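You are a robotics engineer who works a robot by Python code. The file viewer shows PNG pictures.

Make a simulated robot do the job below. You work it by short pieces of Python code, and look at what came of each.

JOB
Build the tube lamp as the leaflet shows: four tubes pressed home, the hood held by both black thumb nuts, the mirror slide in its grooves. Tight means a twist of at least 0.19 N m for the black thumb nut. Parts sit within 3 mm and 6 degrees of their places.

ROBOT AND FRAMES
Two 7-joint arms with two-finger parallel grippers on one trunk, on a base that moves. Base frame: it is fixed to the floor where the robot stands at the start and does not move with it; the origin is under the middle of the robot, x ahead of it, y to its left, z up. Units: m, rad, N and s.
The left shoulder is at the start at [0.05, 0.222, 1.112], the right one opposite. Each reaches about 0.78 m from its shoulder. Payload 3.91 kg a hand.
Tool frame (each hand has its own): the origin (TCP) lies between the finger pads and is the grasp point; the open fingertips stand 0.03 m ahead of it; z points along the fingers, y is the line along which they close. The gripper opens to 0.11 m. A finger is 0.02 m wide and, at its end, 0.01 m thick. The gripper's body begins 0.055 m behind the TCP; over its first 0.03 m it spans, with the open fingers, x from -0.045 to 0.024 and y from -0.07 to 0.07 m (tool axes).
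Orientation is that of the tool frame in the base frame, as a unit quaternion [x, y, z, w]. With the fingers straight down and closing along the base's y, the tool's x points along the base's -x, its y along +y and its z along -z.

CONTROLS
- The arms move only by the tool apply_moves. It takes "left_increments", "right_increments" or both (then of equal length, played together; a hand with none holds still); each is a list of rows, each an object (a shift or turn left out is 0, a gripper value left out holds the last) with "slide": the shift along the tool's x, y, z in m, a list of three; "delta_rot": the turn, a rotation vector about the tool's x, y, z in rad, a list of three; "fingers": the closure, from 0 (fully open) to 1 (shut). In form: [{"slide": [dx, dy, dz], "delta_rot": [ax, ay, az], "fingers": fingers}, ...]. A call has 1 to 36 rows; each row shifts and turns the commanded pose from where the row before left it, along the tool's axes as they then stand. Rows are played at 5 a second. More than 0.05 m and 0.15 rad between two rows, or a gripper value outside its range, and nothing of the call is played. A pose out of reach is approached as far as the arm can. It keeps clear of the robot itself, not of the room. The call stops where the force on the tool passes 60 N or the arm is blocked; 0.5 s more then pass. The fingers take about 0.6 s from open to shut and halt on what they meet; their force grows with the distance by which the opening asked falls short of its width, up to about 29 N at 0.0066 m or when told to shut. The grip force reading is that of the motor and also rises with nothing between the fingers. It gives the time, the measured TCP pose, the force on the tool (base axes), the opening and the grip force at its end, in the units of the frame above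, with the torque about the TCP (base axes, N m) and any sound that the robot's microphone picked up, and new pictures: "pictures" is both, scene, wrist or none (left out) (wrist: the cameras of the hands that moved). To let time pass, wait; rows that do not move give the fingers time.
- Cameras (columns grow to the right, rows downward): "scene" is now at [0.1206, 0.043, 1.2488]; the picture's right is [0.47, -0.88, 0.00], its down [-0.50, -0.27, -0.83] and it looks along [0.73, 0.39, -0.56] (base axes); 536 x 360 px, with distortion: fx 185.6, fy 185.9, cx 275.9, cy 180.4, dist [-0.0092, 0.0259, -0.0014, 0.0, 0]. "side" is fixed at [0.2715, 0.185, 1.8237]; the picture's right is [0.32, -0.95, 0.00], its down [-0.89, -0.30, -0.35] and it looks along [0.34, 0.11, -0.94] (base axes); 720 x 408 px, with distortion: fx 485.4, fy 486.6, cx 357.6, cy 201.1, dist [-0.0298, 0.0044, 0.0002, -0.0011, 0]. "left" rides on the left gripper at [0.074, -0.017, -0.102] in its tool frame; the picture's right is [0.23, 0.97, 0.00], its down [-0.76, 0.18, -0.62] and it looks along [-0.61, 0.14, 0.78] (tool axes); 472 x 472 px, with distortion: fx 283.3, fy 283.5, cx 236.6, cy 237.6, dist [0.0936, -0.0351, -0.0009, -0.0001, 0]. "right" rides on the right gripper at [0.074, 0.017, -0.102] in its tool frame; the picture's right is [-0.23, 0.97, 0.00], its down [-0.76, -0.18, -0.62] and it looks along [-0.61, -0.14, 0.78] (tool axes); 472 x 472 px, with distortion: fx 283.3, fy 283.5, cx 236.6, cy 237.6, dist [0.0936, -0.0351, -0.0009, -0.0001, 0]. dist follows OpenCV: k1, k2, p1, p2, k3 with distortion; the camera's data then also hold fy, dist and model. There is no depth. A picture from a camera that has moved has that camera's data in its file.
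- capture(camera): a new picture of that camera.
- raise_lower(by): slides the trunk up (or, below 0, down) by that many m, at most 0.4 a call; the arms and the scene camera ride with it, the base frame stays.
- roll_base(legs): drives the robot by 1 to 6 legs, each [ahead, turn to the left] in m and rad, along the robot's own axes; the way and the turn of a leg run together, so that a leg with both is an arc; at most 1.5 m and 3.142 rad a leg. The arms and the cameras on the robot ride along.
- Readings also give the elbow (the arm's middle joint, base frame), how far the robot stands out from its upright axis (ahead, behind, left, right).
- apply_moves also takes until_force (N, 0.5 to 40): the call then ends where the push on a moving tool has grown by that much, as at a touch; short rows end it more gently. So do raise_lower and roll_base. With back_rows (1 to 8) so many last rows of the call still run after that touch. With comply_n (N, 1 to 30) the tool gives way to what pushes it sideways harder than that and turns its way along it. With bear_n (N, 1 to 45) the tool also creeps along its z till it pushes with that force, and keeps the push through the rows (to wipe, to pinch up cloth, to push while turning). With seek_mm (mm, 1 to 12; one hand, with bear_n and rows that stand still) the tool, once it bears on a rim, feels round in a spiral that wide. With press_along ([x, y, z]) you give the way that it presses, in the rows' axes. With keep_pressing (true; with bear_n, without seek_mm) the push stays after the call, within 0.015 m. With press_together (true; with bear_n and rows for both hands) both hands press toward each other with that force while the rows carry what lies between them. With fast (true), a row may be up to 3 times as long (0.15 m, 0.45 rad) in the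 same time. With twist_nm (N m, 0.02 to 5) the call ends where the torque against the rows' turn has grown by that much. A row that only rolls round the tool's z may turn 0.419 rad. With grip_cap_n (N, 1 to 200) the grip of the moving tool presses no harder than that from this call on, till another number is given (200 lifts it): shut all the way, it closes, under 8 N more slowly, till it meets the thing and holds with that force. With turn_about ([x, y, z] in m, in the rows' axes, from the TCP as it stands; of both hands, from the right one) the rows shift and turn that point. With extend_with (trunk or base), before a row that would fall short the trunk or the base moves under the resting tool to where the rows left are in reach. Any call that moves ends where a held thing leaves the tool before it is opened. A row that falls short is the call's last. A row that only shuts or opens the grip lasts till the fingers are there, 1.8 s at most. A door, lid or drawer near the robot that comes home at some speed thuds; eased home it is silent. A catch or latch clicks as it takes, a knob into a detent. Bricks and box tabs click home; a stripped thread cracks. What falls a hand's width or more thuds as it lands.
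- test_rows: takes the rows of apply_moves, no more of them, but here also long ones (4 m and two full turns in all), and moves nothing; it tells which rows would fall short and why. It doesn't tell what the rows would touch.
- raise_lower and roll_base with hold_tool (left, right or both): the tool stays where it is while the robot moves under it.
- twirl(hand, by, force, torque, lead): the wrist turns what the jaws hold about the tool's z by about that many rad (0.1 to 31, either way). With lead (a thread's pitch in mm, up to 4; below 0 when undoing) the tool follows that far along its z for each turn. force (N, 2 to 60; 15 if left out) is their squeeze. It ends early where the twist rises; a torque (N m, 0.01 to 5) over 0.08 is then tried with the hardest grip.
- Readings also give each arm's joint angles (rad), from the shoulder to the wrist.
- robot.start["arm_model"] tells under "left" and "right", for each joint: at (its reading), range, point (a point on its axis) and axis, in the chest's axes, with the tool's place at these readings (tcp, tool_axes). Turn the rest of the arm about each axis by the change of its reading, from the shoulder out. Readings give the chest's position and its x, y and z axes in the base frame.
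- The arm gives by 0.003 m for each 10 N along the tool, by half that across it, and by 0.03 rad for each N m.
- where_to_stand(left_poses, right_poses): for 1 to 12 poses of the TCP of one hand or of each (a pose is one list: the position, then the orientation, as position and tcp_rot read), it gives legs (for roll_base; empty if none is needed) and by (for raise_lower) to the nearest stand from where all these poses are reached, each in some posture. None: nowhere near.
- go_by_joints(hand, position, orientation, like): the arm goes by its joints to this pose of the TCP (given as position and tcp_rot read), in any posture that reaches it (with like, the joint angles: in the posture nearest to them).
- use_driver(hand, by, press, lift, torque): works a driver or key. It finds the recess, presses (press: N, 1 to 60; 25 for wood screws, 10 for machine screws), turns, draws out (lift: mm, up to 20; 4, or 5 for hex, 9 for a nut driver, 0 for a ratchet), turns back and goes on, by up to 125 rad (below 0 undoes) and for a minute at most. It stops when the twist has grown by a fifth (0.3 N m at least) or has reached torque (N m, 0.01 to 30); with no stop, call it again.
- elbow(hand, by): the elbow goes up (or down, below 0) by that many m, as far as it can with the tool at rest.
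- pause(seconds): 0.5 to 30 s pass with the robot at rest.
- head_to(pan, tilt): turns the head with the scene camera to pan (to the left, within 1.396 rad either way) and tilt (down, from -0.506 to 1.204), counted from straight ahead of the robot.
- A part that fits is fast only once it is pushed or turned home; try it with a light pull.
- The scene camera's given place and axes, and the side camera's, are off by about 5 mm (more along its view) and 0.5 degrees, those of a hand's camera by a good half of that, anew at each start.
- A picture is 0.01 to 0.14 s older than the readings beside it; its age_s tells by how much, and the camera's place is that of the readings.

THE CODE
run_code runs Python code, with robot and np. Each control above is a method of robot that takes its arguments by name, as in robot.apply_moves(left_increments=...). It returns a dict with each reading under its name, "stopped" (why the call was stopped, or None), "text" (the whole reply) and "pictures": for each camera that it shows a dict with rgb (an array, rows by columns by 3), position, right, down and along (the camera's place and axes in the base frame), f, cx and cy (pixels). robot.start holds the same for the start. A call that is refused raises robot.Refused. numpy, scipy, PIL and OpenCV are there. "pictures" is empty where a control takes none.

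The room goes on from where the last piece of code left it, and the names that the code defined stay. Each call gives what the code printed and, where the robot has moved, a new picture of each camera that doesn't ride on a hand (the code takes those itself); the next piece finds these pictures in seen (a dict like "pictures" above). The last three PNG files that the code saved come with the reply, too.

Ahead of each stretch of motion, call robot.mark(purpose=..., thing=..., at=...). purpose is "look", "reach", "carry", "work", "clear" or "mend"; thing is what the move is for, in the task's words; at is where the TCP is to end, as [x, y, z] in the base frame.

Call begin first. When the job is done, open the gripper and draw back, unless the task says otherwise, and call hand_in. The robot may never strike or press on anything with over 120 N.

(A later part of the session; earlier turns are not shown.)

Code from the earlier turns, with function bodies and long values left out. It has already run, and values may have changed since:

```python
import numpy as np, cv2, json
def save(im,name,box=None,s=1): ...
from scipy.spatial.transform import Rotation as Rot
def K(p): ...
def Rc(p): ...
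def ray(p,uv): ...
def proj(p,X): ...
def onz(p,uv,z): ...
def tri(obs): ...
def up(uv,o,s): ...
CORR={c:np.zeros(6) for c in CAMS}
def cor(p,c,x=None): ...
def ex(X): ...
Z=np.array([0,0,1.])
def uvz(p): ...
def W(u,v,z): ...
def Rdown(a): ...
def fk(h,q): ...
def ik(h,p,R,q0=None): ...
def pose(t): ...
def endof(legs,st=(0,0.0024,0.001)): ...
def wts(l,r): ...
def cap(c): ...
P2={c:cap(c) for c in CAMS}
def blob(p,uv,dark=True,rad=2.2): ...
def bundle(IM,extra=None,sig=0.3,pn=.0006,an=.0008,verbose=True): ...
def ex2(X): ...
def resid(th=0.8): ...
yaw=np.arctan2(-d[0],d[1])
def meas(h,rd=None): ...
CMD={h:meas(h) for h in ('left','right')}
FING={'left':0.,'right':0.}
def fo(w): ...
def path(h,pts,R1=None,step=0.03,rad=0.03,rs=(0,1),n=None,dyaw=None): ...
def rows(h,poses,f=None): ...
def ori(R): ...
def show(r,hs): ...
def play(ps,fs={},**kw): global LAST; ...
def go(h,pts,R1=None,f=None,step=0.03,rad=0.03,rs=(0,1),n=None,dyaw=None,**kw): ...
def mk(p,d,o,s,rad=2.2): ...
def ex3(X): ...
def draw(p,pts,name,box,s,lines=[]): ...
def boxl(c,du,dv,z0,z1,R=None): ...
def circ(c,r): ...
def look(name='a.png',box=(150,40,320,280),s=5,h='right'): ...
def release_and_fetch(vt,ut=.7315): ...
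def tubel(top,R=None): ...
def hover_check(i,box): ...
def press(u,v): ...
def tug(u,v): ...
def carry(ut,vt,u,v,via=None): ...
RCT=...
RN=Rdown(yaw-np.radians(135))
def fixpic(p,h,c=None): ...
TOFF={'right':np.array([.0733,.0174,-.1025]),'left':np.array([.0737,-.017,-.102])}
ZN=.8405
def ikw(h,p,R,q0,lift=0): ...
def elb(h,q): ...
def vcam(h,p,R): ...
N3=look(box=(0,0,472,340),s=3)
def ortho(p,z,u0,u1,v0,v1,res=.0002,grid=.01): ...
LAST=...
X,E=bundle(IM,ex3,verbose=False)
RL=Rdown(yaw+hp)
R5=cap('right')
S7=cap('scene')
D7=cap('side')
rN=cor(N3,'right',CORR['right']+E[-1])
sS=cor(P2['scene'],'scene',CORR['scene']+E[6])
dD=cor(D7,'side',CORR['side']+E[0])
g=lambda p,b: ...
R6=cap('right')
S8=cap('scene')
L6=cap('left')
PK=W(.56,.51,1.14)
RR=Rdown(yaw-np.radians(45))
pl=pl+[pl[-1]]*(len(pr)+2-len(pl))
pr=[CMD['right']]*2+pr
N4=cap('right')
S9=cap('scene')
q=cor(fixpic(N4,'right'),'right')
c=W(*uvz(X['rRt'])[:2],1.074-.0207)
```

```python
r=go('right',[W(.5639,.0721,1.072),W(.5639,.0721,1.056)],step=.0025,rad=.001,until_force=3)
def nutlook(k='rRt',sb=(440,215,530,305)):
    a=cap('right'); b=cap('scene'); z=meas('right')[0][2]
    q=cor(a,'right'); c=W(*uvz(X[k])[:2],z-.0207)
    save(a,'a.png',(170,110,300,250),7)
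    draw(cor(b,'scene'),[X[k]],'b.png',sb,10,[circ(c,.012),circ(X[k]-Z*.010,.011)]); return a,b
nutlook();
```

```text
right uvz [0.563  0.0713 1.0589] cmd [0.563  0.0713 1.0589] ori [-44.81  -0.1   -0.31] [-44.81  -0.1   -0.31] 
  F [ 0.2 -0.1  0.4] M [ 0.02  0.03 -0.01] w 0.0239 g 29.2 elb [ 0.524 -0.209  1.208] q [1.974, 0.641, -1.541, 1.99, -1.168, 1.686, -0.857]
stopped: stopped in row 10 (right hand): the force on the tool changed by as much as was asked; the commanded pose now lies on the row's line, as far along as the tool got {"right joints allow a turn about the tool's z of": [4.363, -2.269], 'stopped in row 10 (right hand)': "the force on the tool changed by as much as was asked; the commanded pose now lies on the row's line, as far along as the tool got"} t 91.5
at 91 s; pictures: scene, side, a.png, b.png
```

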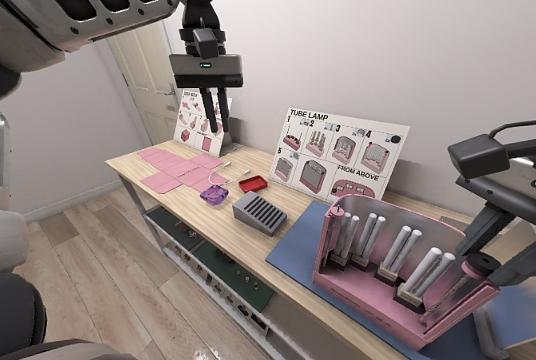

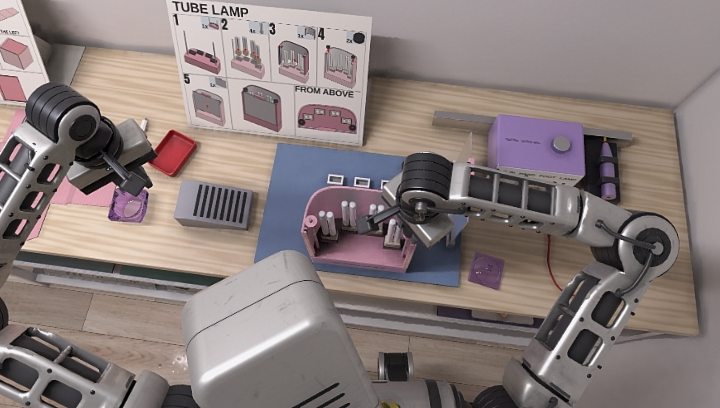

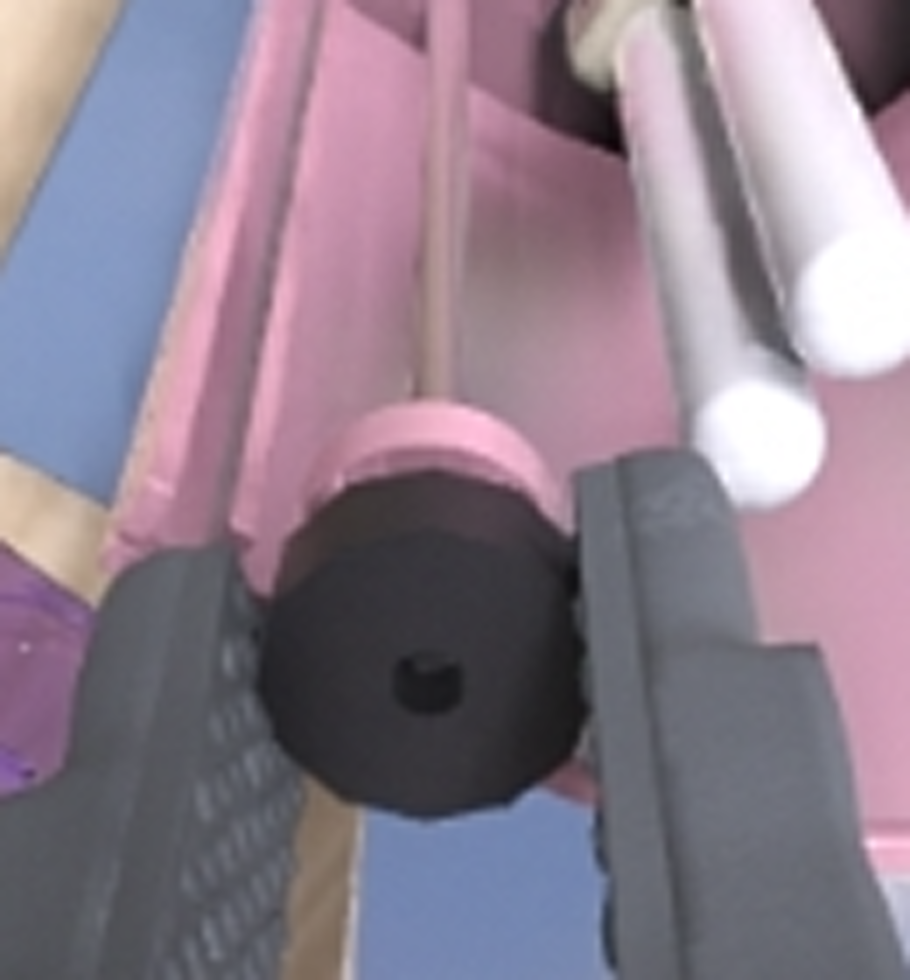

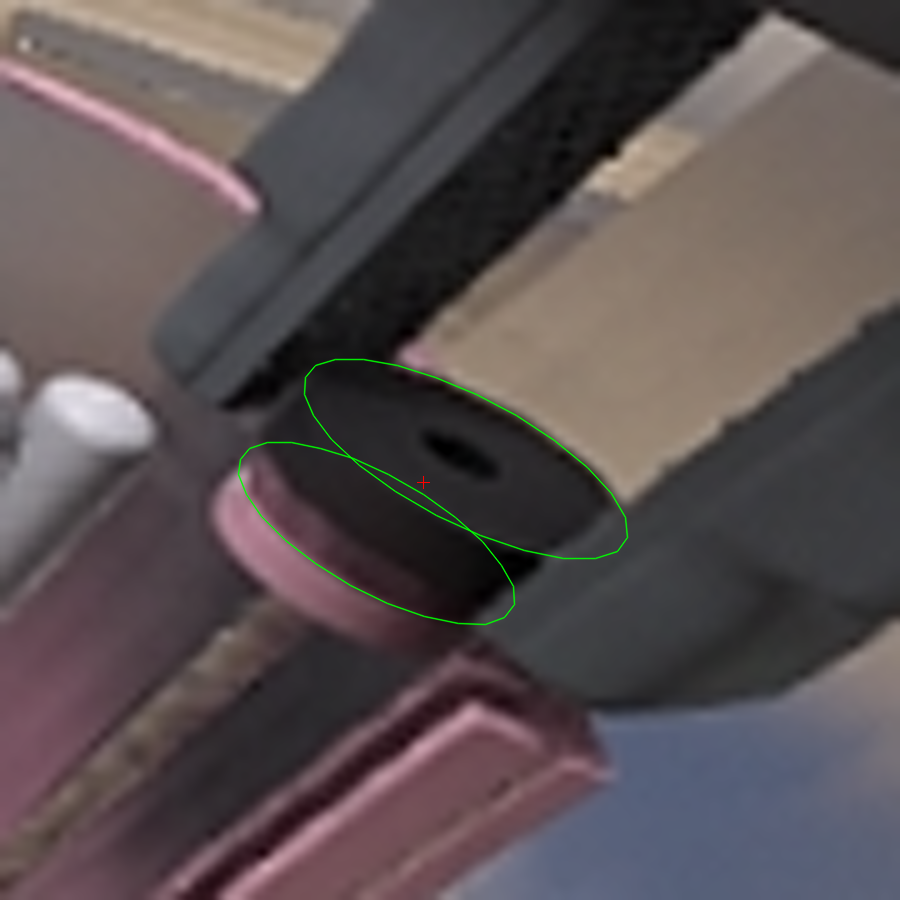

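```python
robot.mark(purpose='work',thing='black thumb nut',at=list(W(.5639,.0721,1.056)))
def roll(a,n,**kw):
    global LAST
    r=robot.apply_moves(right_increments=[dict(delta_rot=[0,0,float(a/n)]) for i in range(n)],**kw); LAST=r
    CMD['right']=meas('right'); show(r,['right']); return r
r=roll(3.2,9,bear_n=4,twist_nm=.22)
nutlook();
```

```text
right uvz [0.5633 0.0718 1.0586] cmd [0.5633 0.0718 1.0586] ori [131.93   0.1    0.06] [131.93   0.1    0.06] 
  F [-0.7  1.8  3.8] M [0.04 0.04 0.02] w 0.0239 g 29.0 elb [ 0.494 -0.208  1.268] q [2.26, 0.611, -1.873, 1.99, -1.014, 1.466, 2.227]
stopped: None {"right joints allow a turn about the tool's z of": [1.222, -5.411]} t 93.7
at 94 s; pictures: scene, side, a.png, b.png
```

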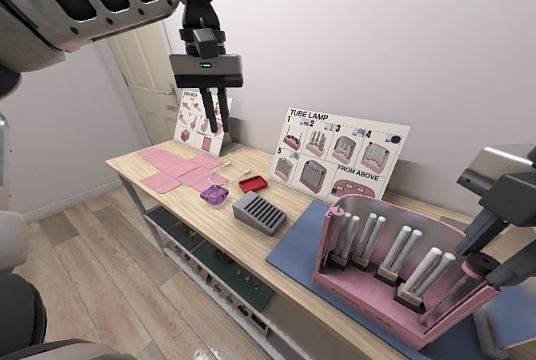

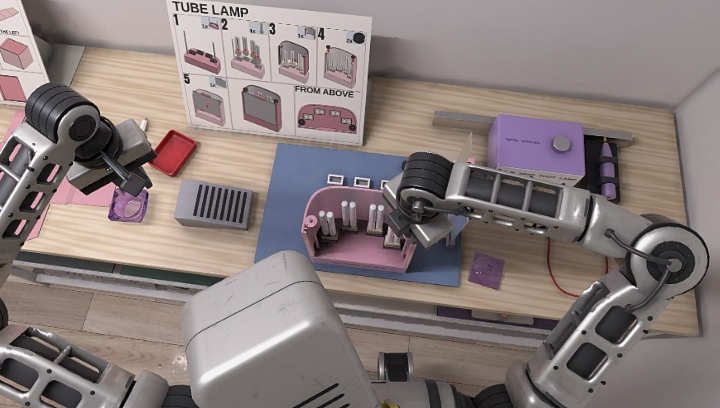

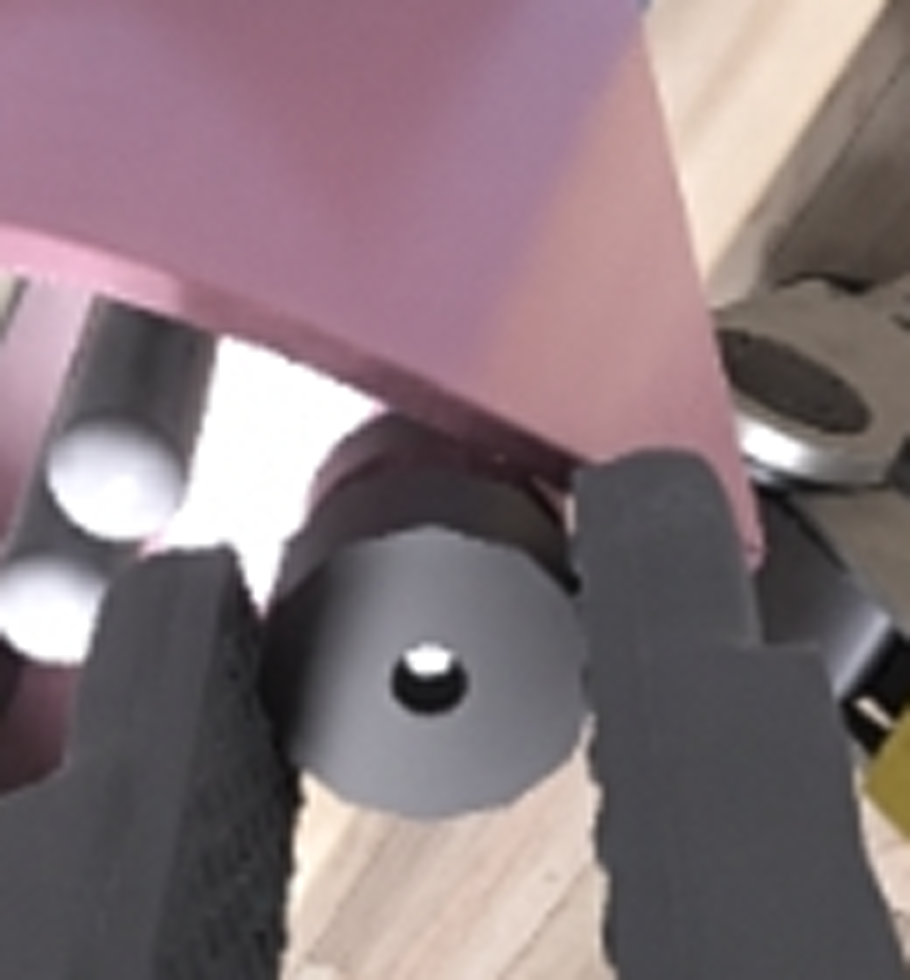

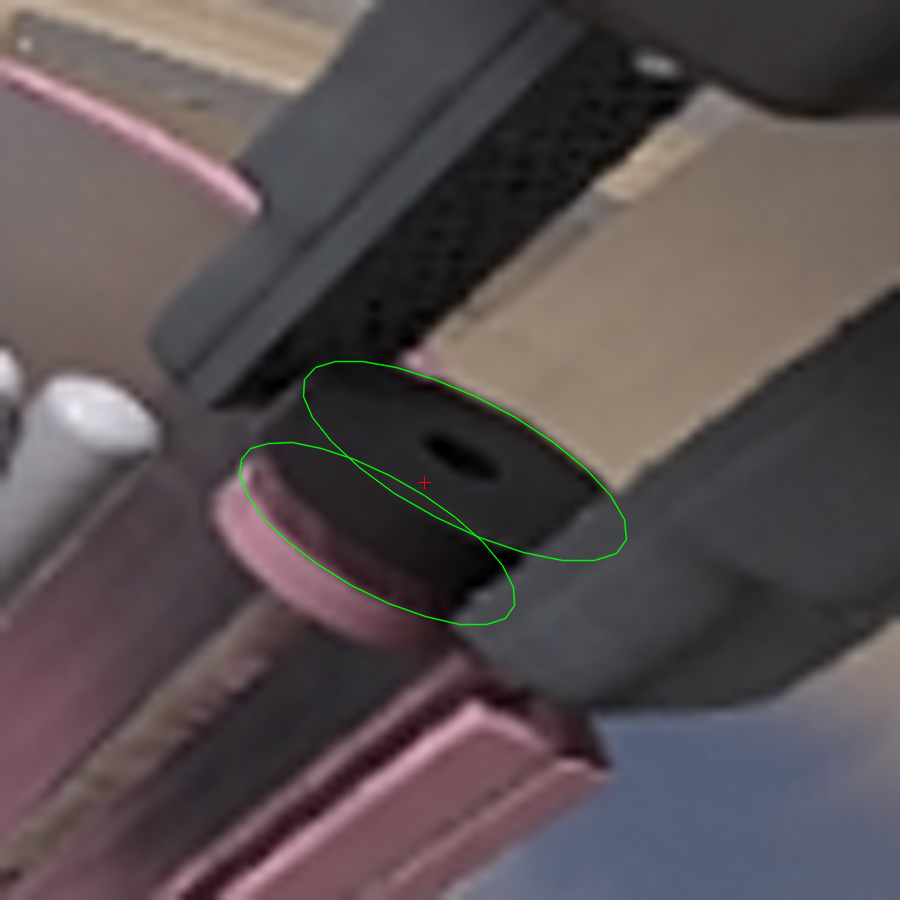

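```python
r=robot.twirl(hand='right',by=16,force=15,torque=.26,lead=.8); LAST=r; CMD['right']=meas('right'); show(r,['right'])
print(r['text'][-500:])
nutlook();
```

```text
right uvz [0.5642 0.071  1.0559] cmd [0.5642 0.071  1.0559] ori [114.24   0.81  -0.09] [114.24   0.81  -0.09] 
  F [1.3 0.2 0.2] M [-0.02  0.   -0.05] w 0.0386 g 0.1 elb [ 0.517 -0.212  1.231] q [2.08, 0.637, -1.677, 1.983, -1.103, 1.597, 2.602]
stopped: None {'left_mean force': [-0.18, -0.13, 0.05], 'right_mean force': [0.13, -0.08, 0.18], 'fingers rolled': 16.005, 'strokes': 6} t 131.5
nt: [-0.02, 0.0, -0.05]
right_width: 0.0386
right_finger_force: 0.1
right_joint angles: [2.08, 0.637, -1.677, 1.983, -1.103, 1.597, 2.602]
right_elbow: [0.5477, -0.1089, 1.2308]
trunk travel left (down, up): [-0.352, 0.13]
robot x, y, heading: [0.1703, 0.172, 0.321]
stands out: [0.455, 0.293, 0.534, 0.443]
chest position: [0.1704, 0.1718, 1.1109]
chest axes: [[0.9499, 0.3125, -0.0001], [-0.3125, 0.9499, 0.0001], [0.0001, 0.0, 1.0]]
head pan, tilt: [0.489, 0.599]
fingers rolled: 16.005
strokes: 6
at 132 s; pictures: scene, side, a.png, b.png
```

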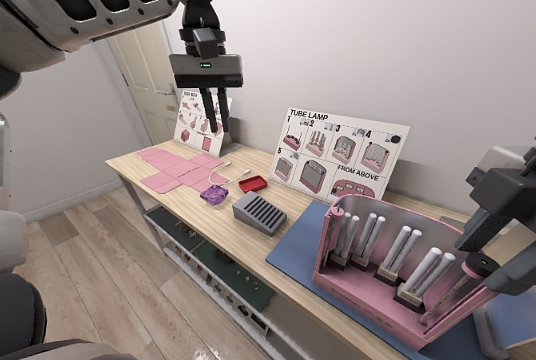

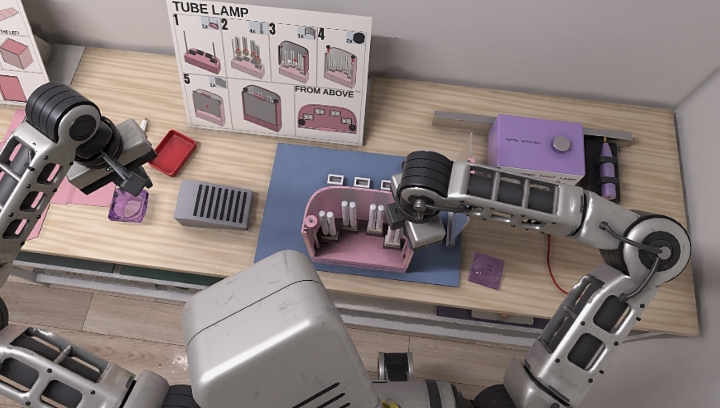

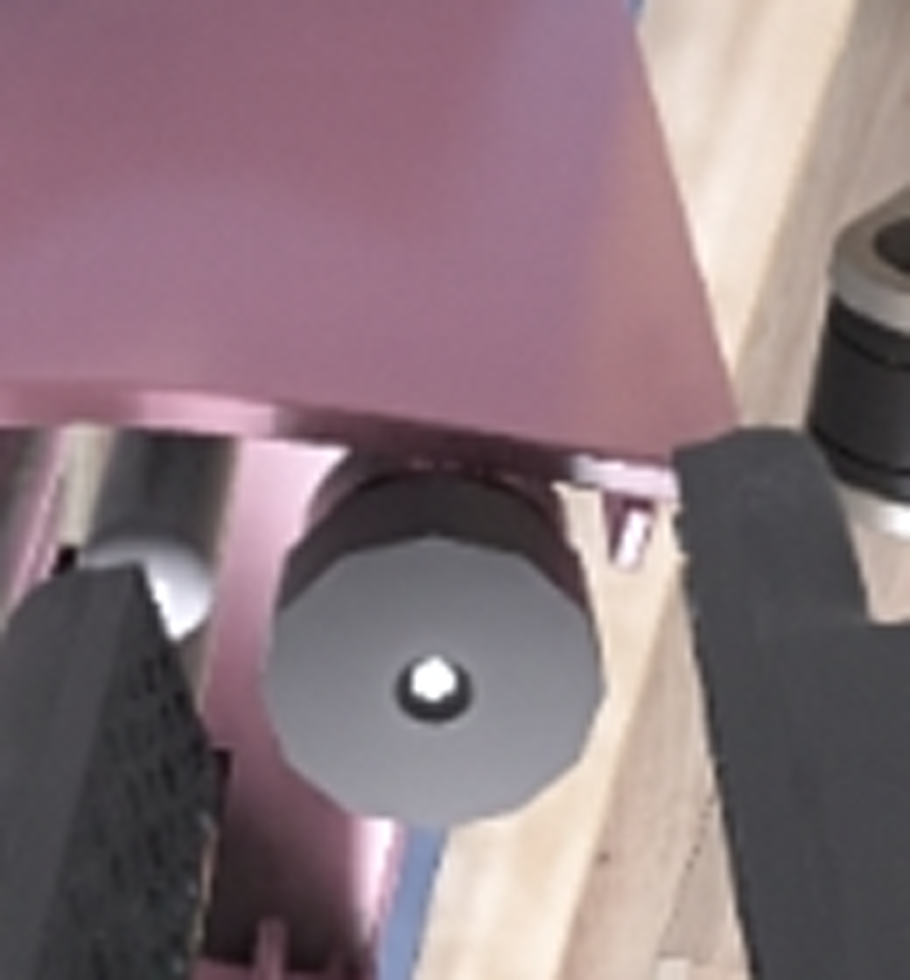

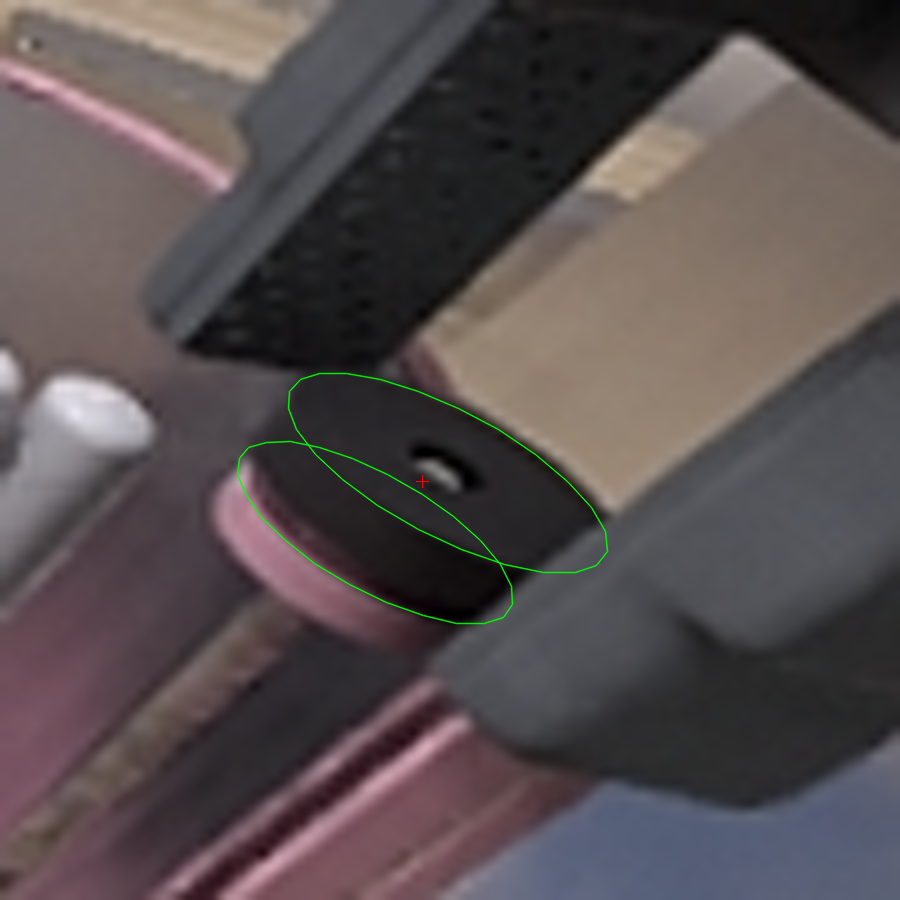

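```python
r=robot.apply_moves(right_increments=[dict(slide=[0,0,-.0013],fingers=fo(.032))]); LAST=r; show(r,['right'])
r=robot.twirl(hand='right',by=25,force=15,torque=.26,lead=.8); LAST=r; CMD['right']=meas('right'); show(r,['right'])
print(r['text'][-400:])
nutlook();
```

```text
right uvz [0.5646 0.0712 1.0572] cmd [0.5642 0.071  1.0559] ori [114.24   0.81  -0.09] [114.24   0.81  -0.09] 
  F [ 0.5  0.3 -0.2] M [ 0.03 -0.02  0.03] w 0.0321 g 0.0 elb [ 0.517 -0.212  1.231] q [2.082, 0.637, -1.676, 1.981, -1.101, 1.599, 2.602]
stopped: None {"right joints allow a turn about the tool's z of": [0.873, -5.76]} t 132.2
right uvz [0.5646 0.073  1.0562] cmd [0.5646 0.073  1.0562] ori [129.65   1.22   0.19] [129.65   1.22   0.19] 
  F [-0.7 -0.3  0.5] M [-0.   -0.02  0.01] w 0.0382 g 0.1 elb [ 0.507 -0.211  1.249] q [2.162, 0.628, -1.773, 1.981, -1.054, 1.532, 2.295]
stopped: the twist at the wrist rose to the torque asked for {'left_mean force': [-0.15, 0.14, -0.48], 'right_mean force': [-0.32, 0.11, 0.02], 'fingers rolled': 6.301, 'strokes': 4} t 153.5
: [0.5382, -0.1098, 1.2489]
trunk travel left (down, up): [-0.352, 0.13]
robot x, y, heading: [0.1703, 0.172, 0.321]
stands out: [0.455, 0.293, 0.534, 0.444]
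chest position: [0.1703, 0.1719, 1.1109]
chest axes: [[0.9499, 0.3125, 0.0], [-0.3125, 0.9499, 0.0], [0.0, 0.0, 1.0]]
head pan, tilt: [0.489, 0.599]
fingers rolled: 6.301
strokes: 4
stopped: the twist at the wrist rose to the torque asked for
at 154 s; pictures: scene, side, a.png, b.png
```

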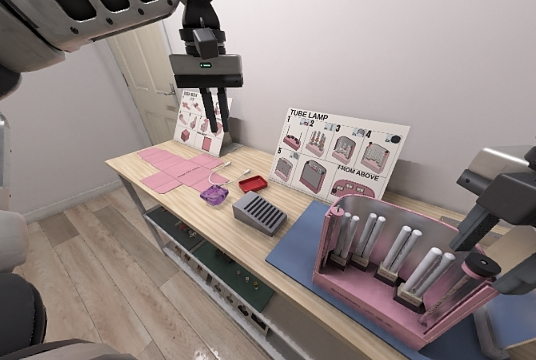

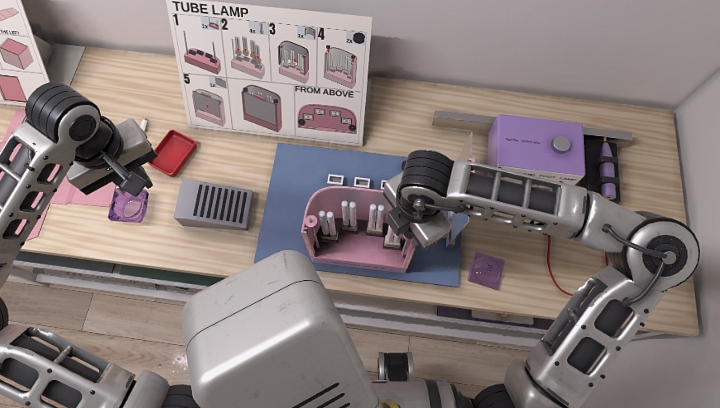

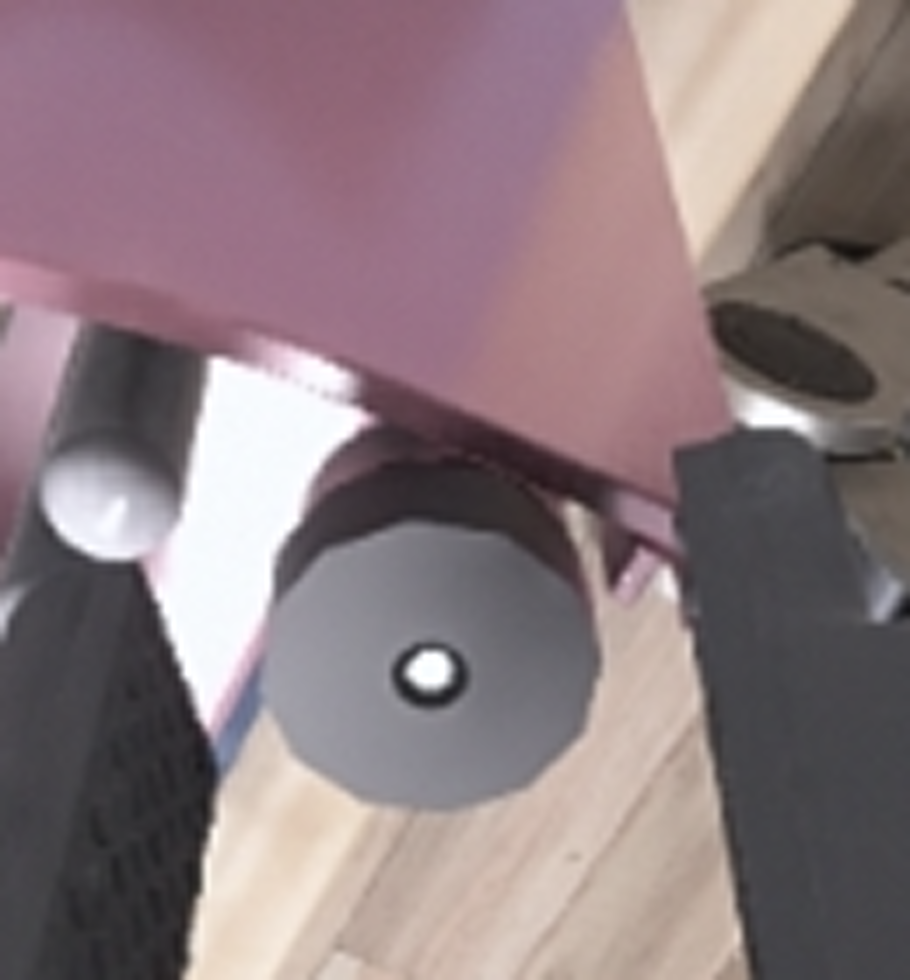

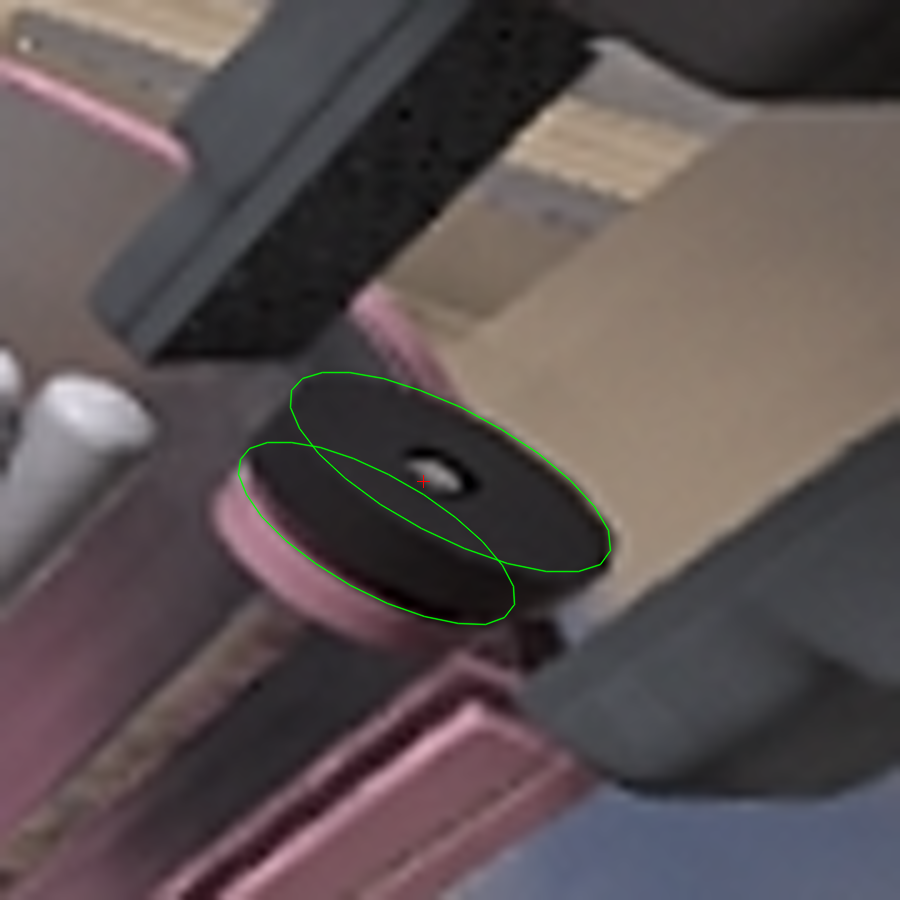

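```python
def toolR(h):
    return Rot.from_matrix(Rc(cap(h))@RCT[h].T)
print(ori(toolR('right')))
CMD['right']=(W(.5645,.0722,1.0562),toolR('right')); FING['right']=fo(.038)
robot.mark(purpose='reach',thing='black thumb nut',at=list(W(.7888,.076,ZN)))
ps=path('right',[W(.5645,.0722,1.095),W(.70,.075,1.09),W(.7888,.076,.99),W(.7888,.076,.915)],RN,step=.032,rad=.04,rs=(.08,.9))
t=robot.test_rows(right_increments=rows('right',ps+[(W(.7888,.076,.88),RN),(W(.7888,.076,ZN),RN)]))['text']; print(t)
if t.startswith('every'):
    r=play({'right':ps})
    N5=look(box=(0,0,472,340),s=3)
```

```text
[129.6742   1.11     0.0995]
every row is in reach
right uvz [0.7862 0.0779 0.9133] cmd [0.7888 0.076  0.915 ] ori [-134.53    0.14    0.08] [-135.    0.   -0.] 
  F [0.4 0.4 0.5] M [ 0.02 -0.   -0.01] w 0.0382 g 0.0 elb [ 0.571 -0.116  1.124] q [1.635, 0.311, -1.731, 0.993, -1.438, 1.487, 0.003]
stopped: None {"right joints allow a turn about the tool's z of": [2.967, -2.967]} t 157.6
at 158 s; pictures: scene, side, a.png
```

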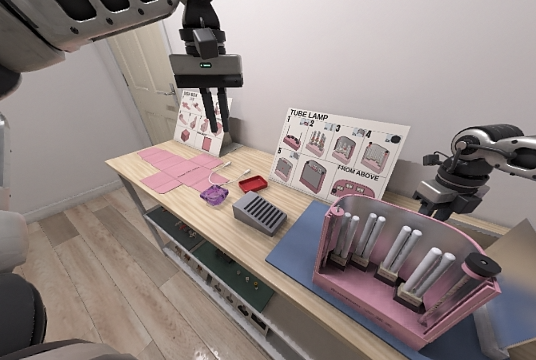

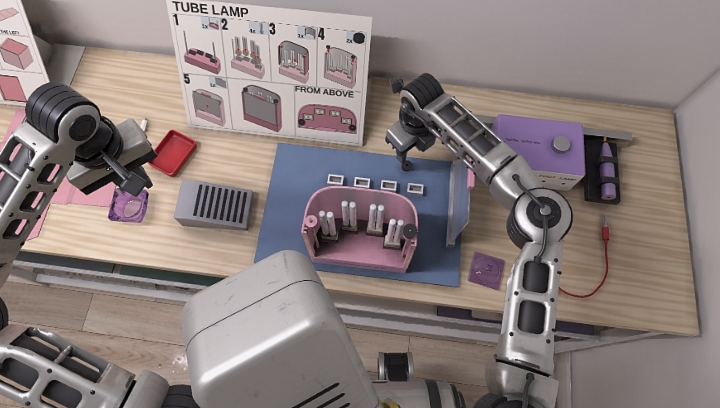

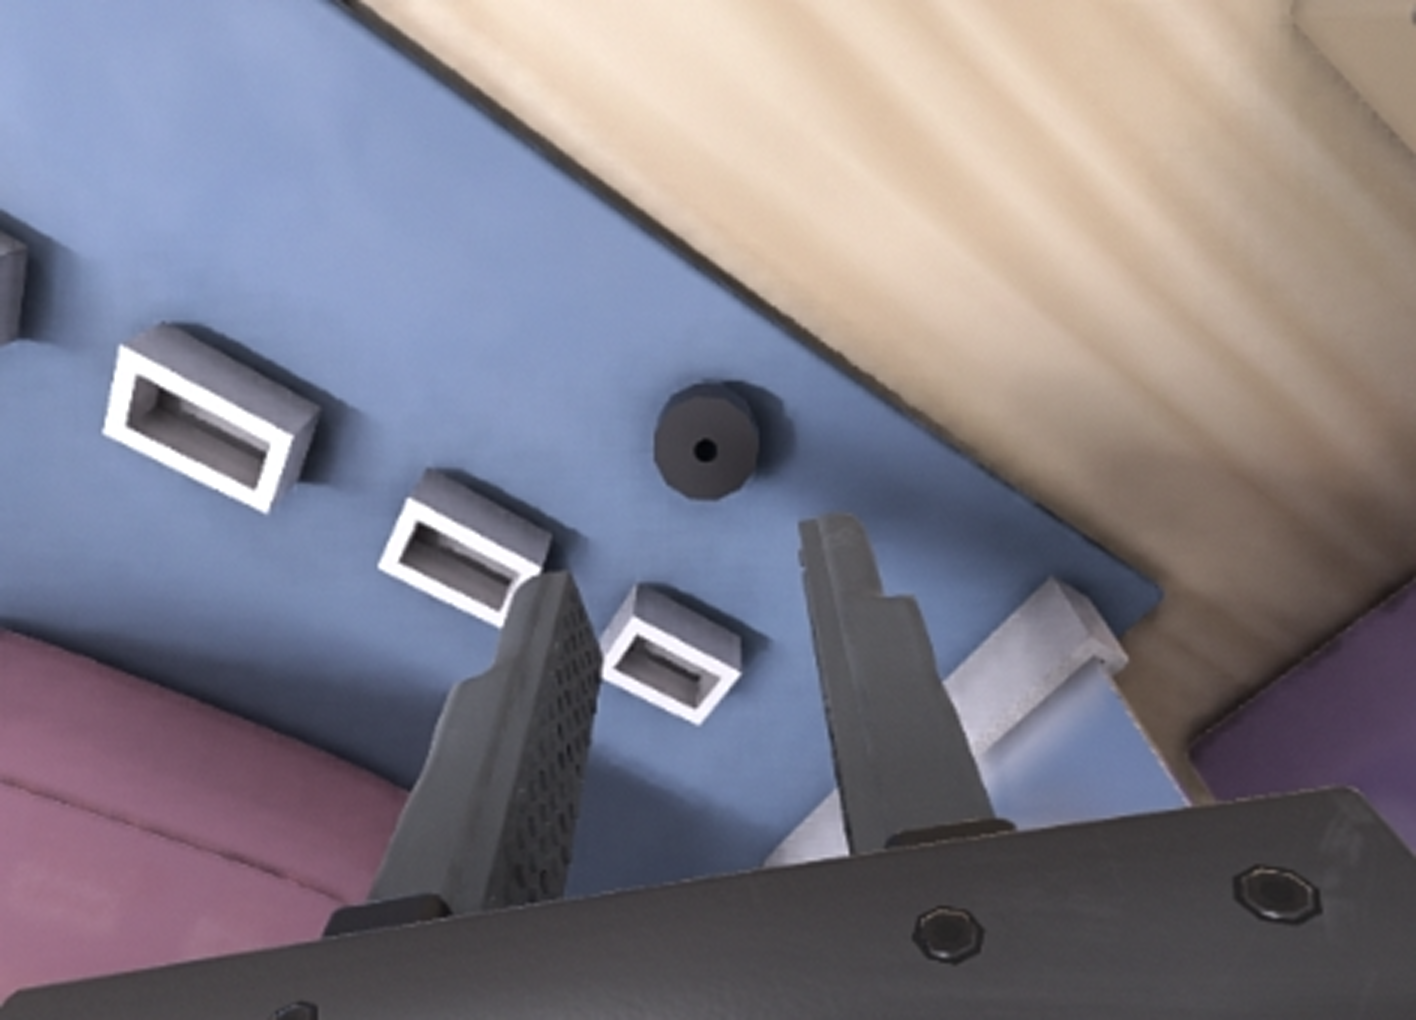

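```python
def est(h):
    p=cap(h); Rt=Rc(p)@RCT[h].T
    a=p['position']-Rt@TOFF[h]; b=meas(h)[0]; print('cam',uvz(a),'read',uvz(b),ori(Rot.from_matrix(Rt)))
    return (a+b)/2,p
pe,p=est('right')
q=cor(fixpic(N5,'right',pe),'right'); n=onz(q,blob(N5,up((705,450),(0,0),3),rad=5),.8198); print(uvz(n))
pe[:2]+=(W(.7889,.076,0)-n)[:2]
CMD['right']=(pe,Rdown(yaw-np.radians(134.62))); print(uvz(pe))
ps=path('right',[W(.7889,.076,.885),W(.7889,.076,ZN+.0005)],RN,step=.018)
r=play({'right':ps+[ps[-1]]},{'right':[fo(.038)]*len(ps)+[1.]})
N6=look(box=(0,0,472,340),s=3); est('right');
```

```text
cam [0.7869 0.0777 0.9141] read [0.7862 0.0779 0.9133] [-134.5059    0.2666    0.1925]
[0.7878 0.0767 0.8198]
[0.7876 0.0771 0.9137]
right uvz [0.7886 0.076  0.8423] cmd [0.7889 0.076  0.841 ] ori [-135.04    0.32    0.26] [-135.    0.   -0.] 
  F [0.1 0.3 0.6] M [ 0.01 -0.01  0.02] w 0.0229 g 28.4 elb [ 0.573 -0.109  1.088] q [1.51, 0.286, -1.765, 0.935, -1.487, 1.367, -0.014]
stopped: None {"right joints allow a turn about the tool's z of": [2.967, -2.967]} t 159.7
cam [0.7891 0.0754 0.8417] read [0.7886 0.076  0.8423] [-135.1469    0.164     0.1795]
at 160 s; pictures: scene, side, a.png
```

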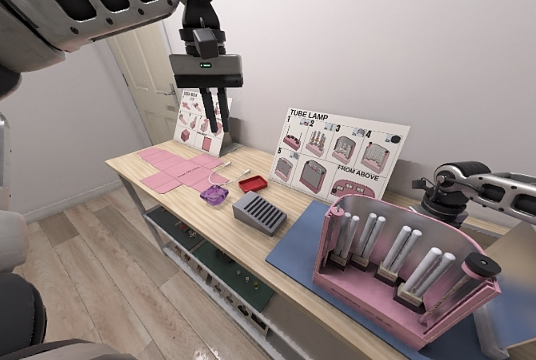

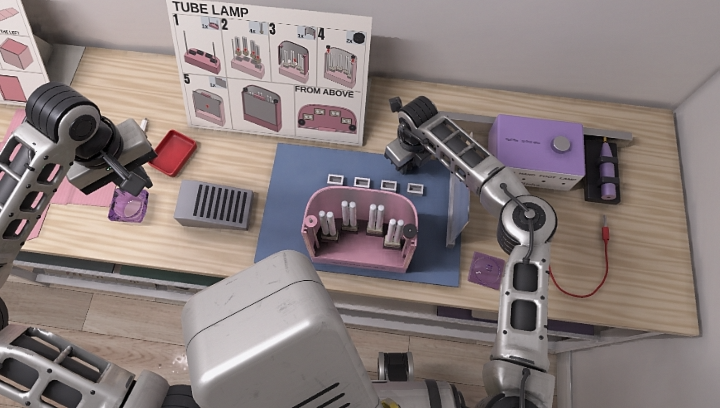

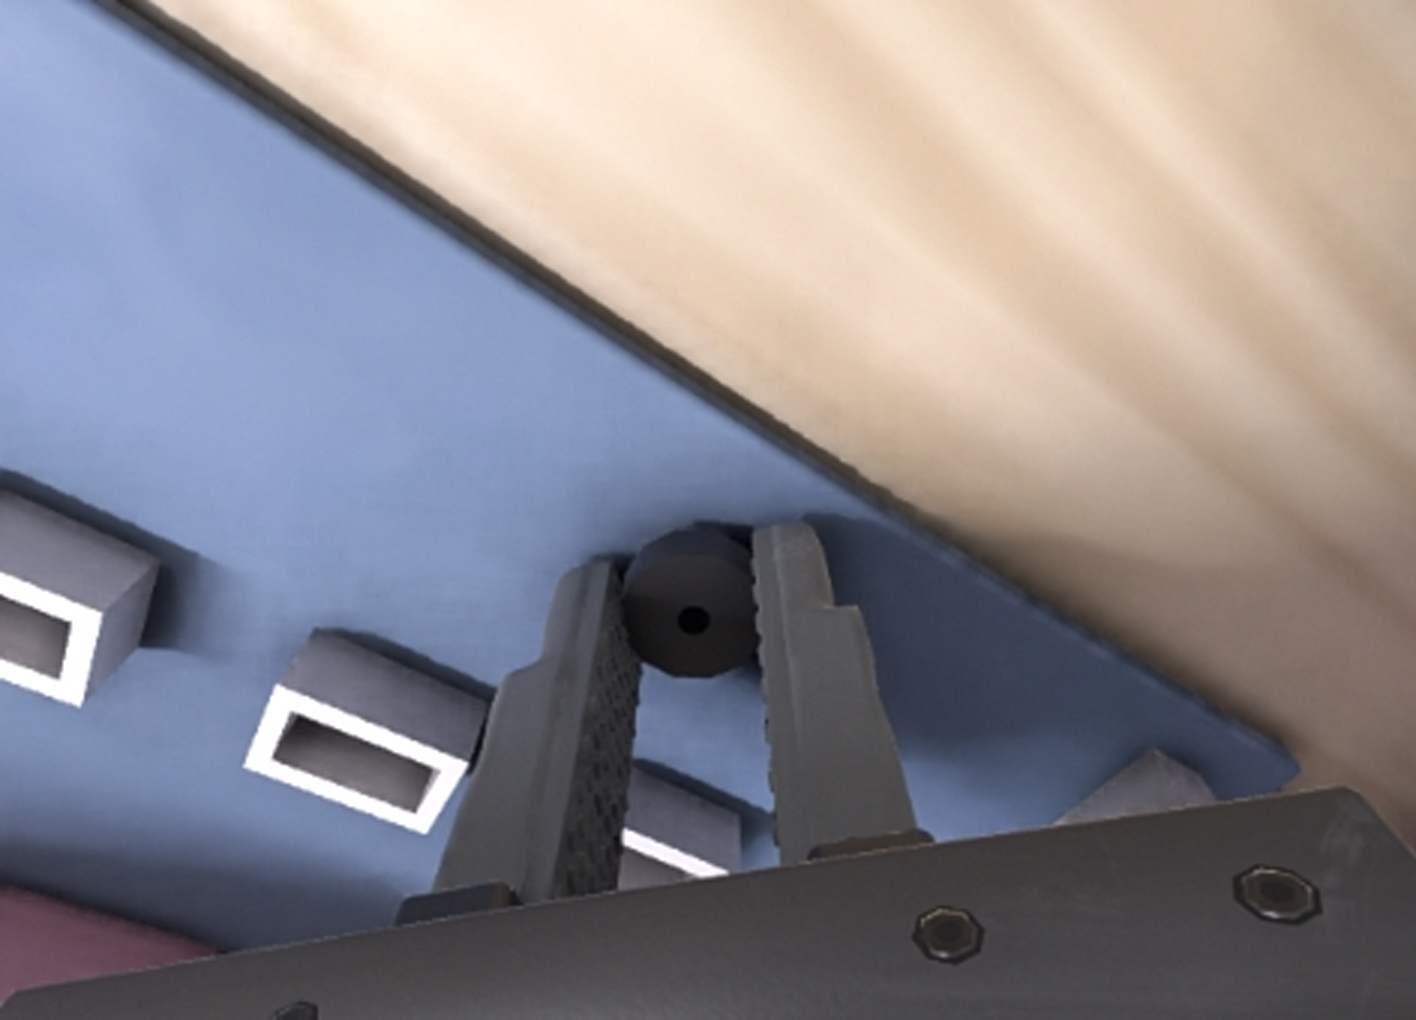

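```python
robot.mark(purpose='carry',thing='black thumb nut',at=list(W(.5639,.2438,1.06)))
r=go('right',[W(.7889,.076,.96),W(.72,.13,1.095),W(.5639,.2438,1.095),W(.5639,.2438,1.074)],RR,step=.032,rad=.04,rs=(.15,.92))
N7=cap('right'); S10=cap('scene'); pe,_=est('right')
q=cor(fixpic(N7,'right'),'right'); c=W(*uvz(X['rLt'])[:2],1.074-.0212)
draw(q,[X['rLt']],'a.png',(170,110,300,250),8,[circ(c,.012),circ(c,.0025),circ(c-Z*.01,.012),circ(X['rLt']-Z*.0095,.011)])
draw(cor(S10,'scene'),[X['rLt']],'b.png',(315,175,370,230),18,[circ(c,.012),circ(c-Z*.01,.012),circ(X['rLt']-Z*.0095,.011)])
save(N7,'c.png',(0,0,472,340),3)
```

```text
right uvz [0.5656 0.243  1.0771] cmd [0.5639 0.2438 1.074 ] ori [-45.06   0.2    0.11] [-45.   0.  -0.] 
  F [ 0.1  0.9 -0.2] M [-0.02 -0.01 -0.01] w 0.0229 g 29.2 elb [ 0.551 -0.048  1.22 ] q [1.934, 0.059, -1.471, 1.48, -1.213, 1.714, -0.763]
stopped: None {"right joints allow a turn about the tool's z of": [4.538, -2.269]} t 164.0
cam [0.5646 0.2431 1.0765] read [0.5656 0.243  1.0771] [-45.0855   0.2256   0.0652]
at 164 s; pictures: scene, side, a.png, b.png, c.png
```

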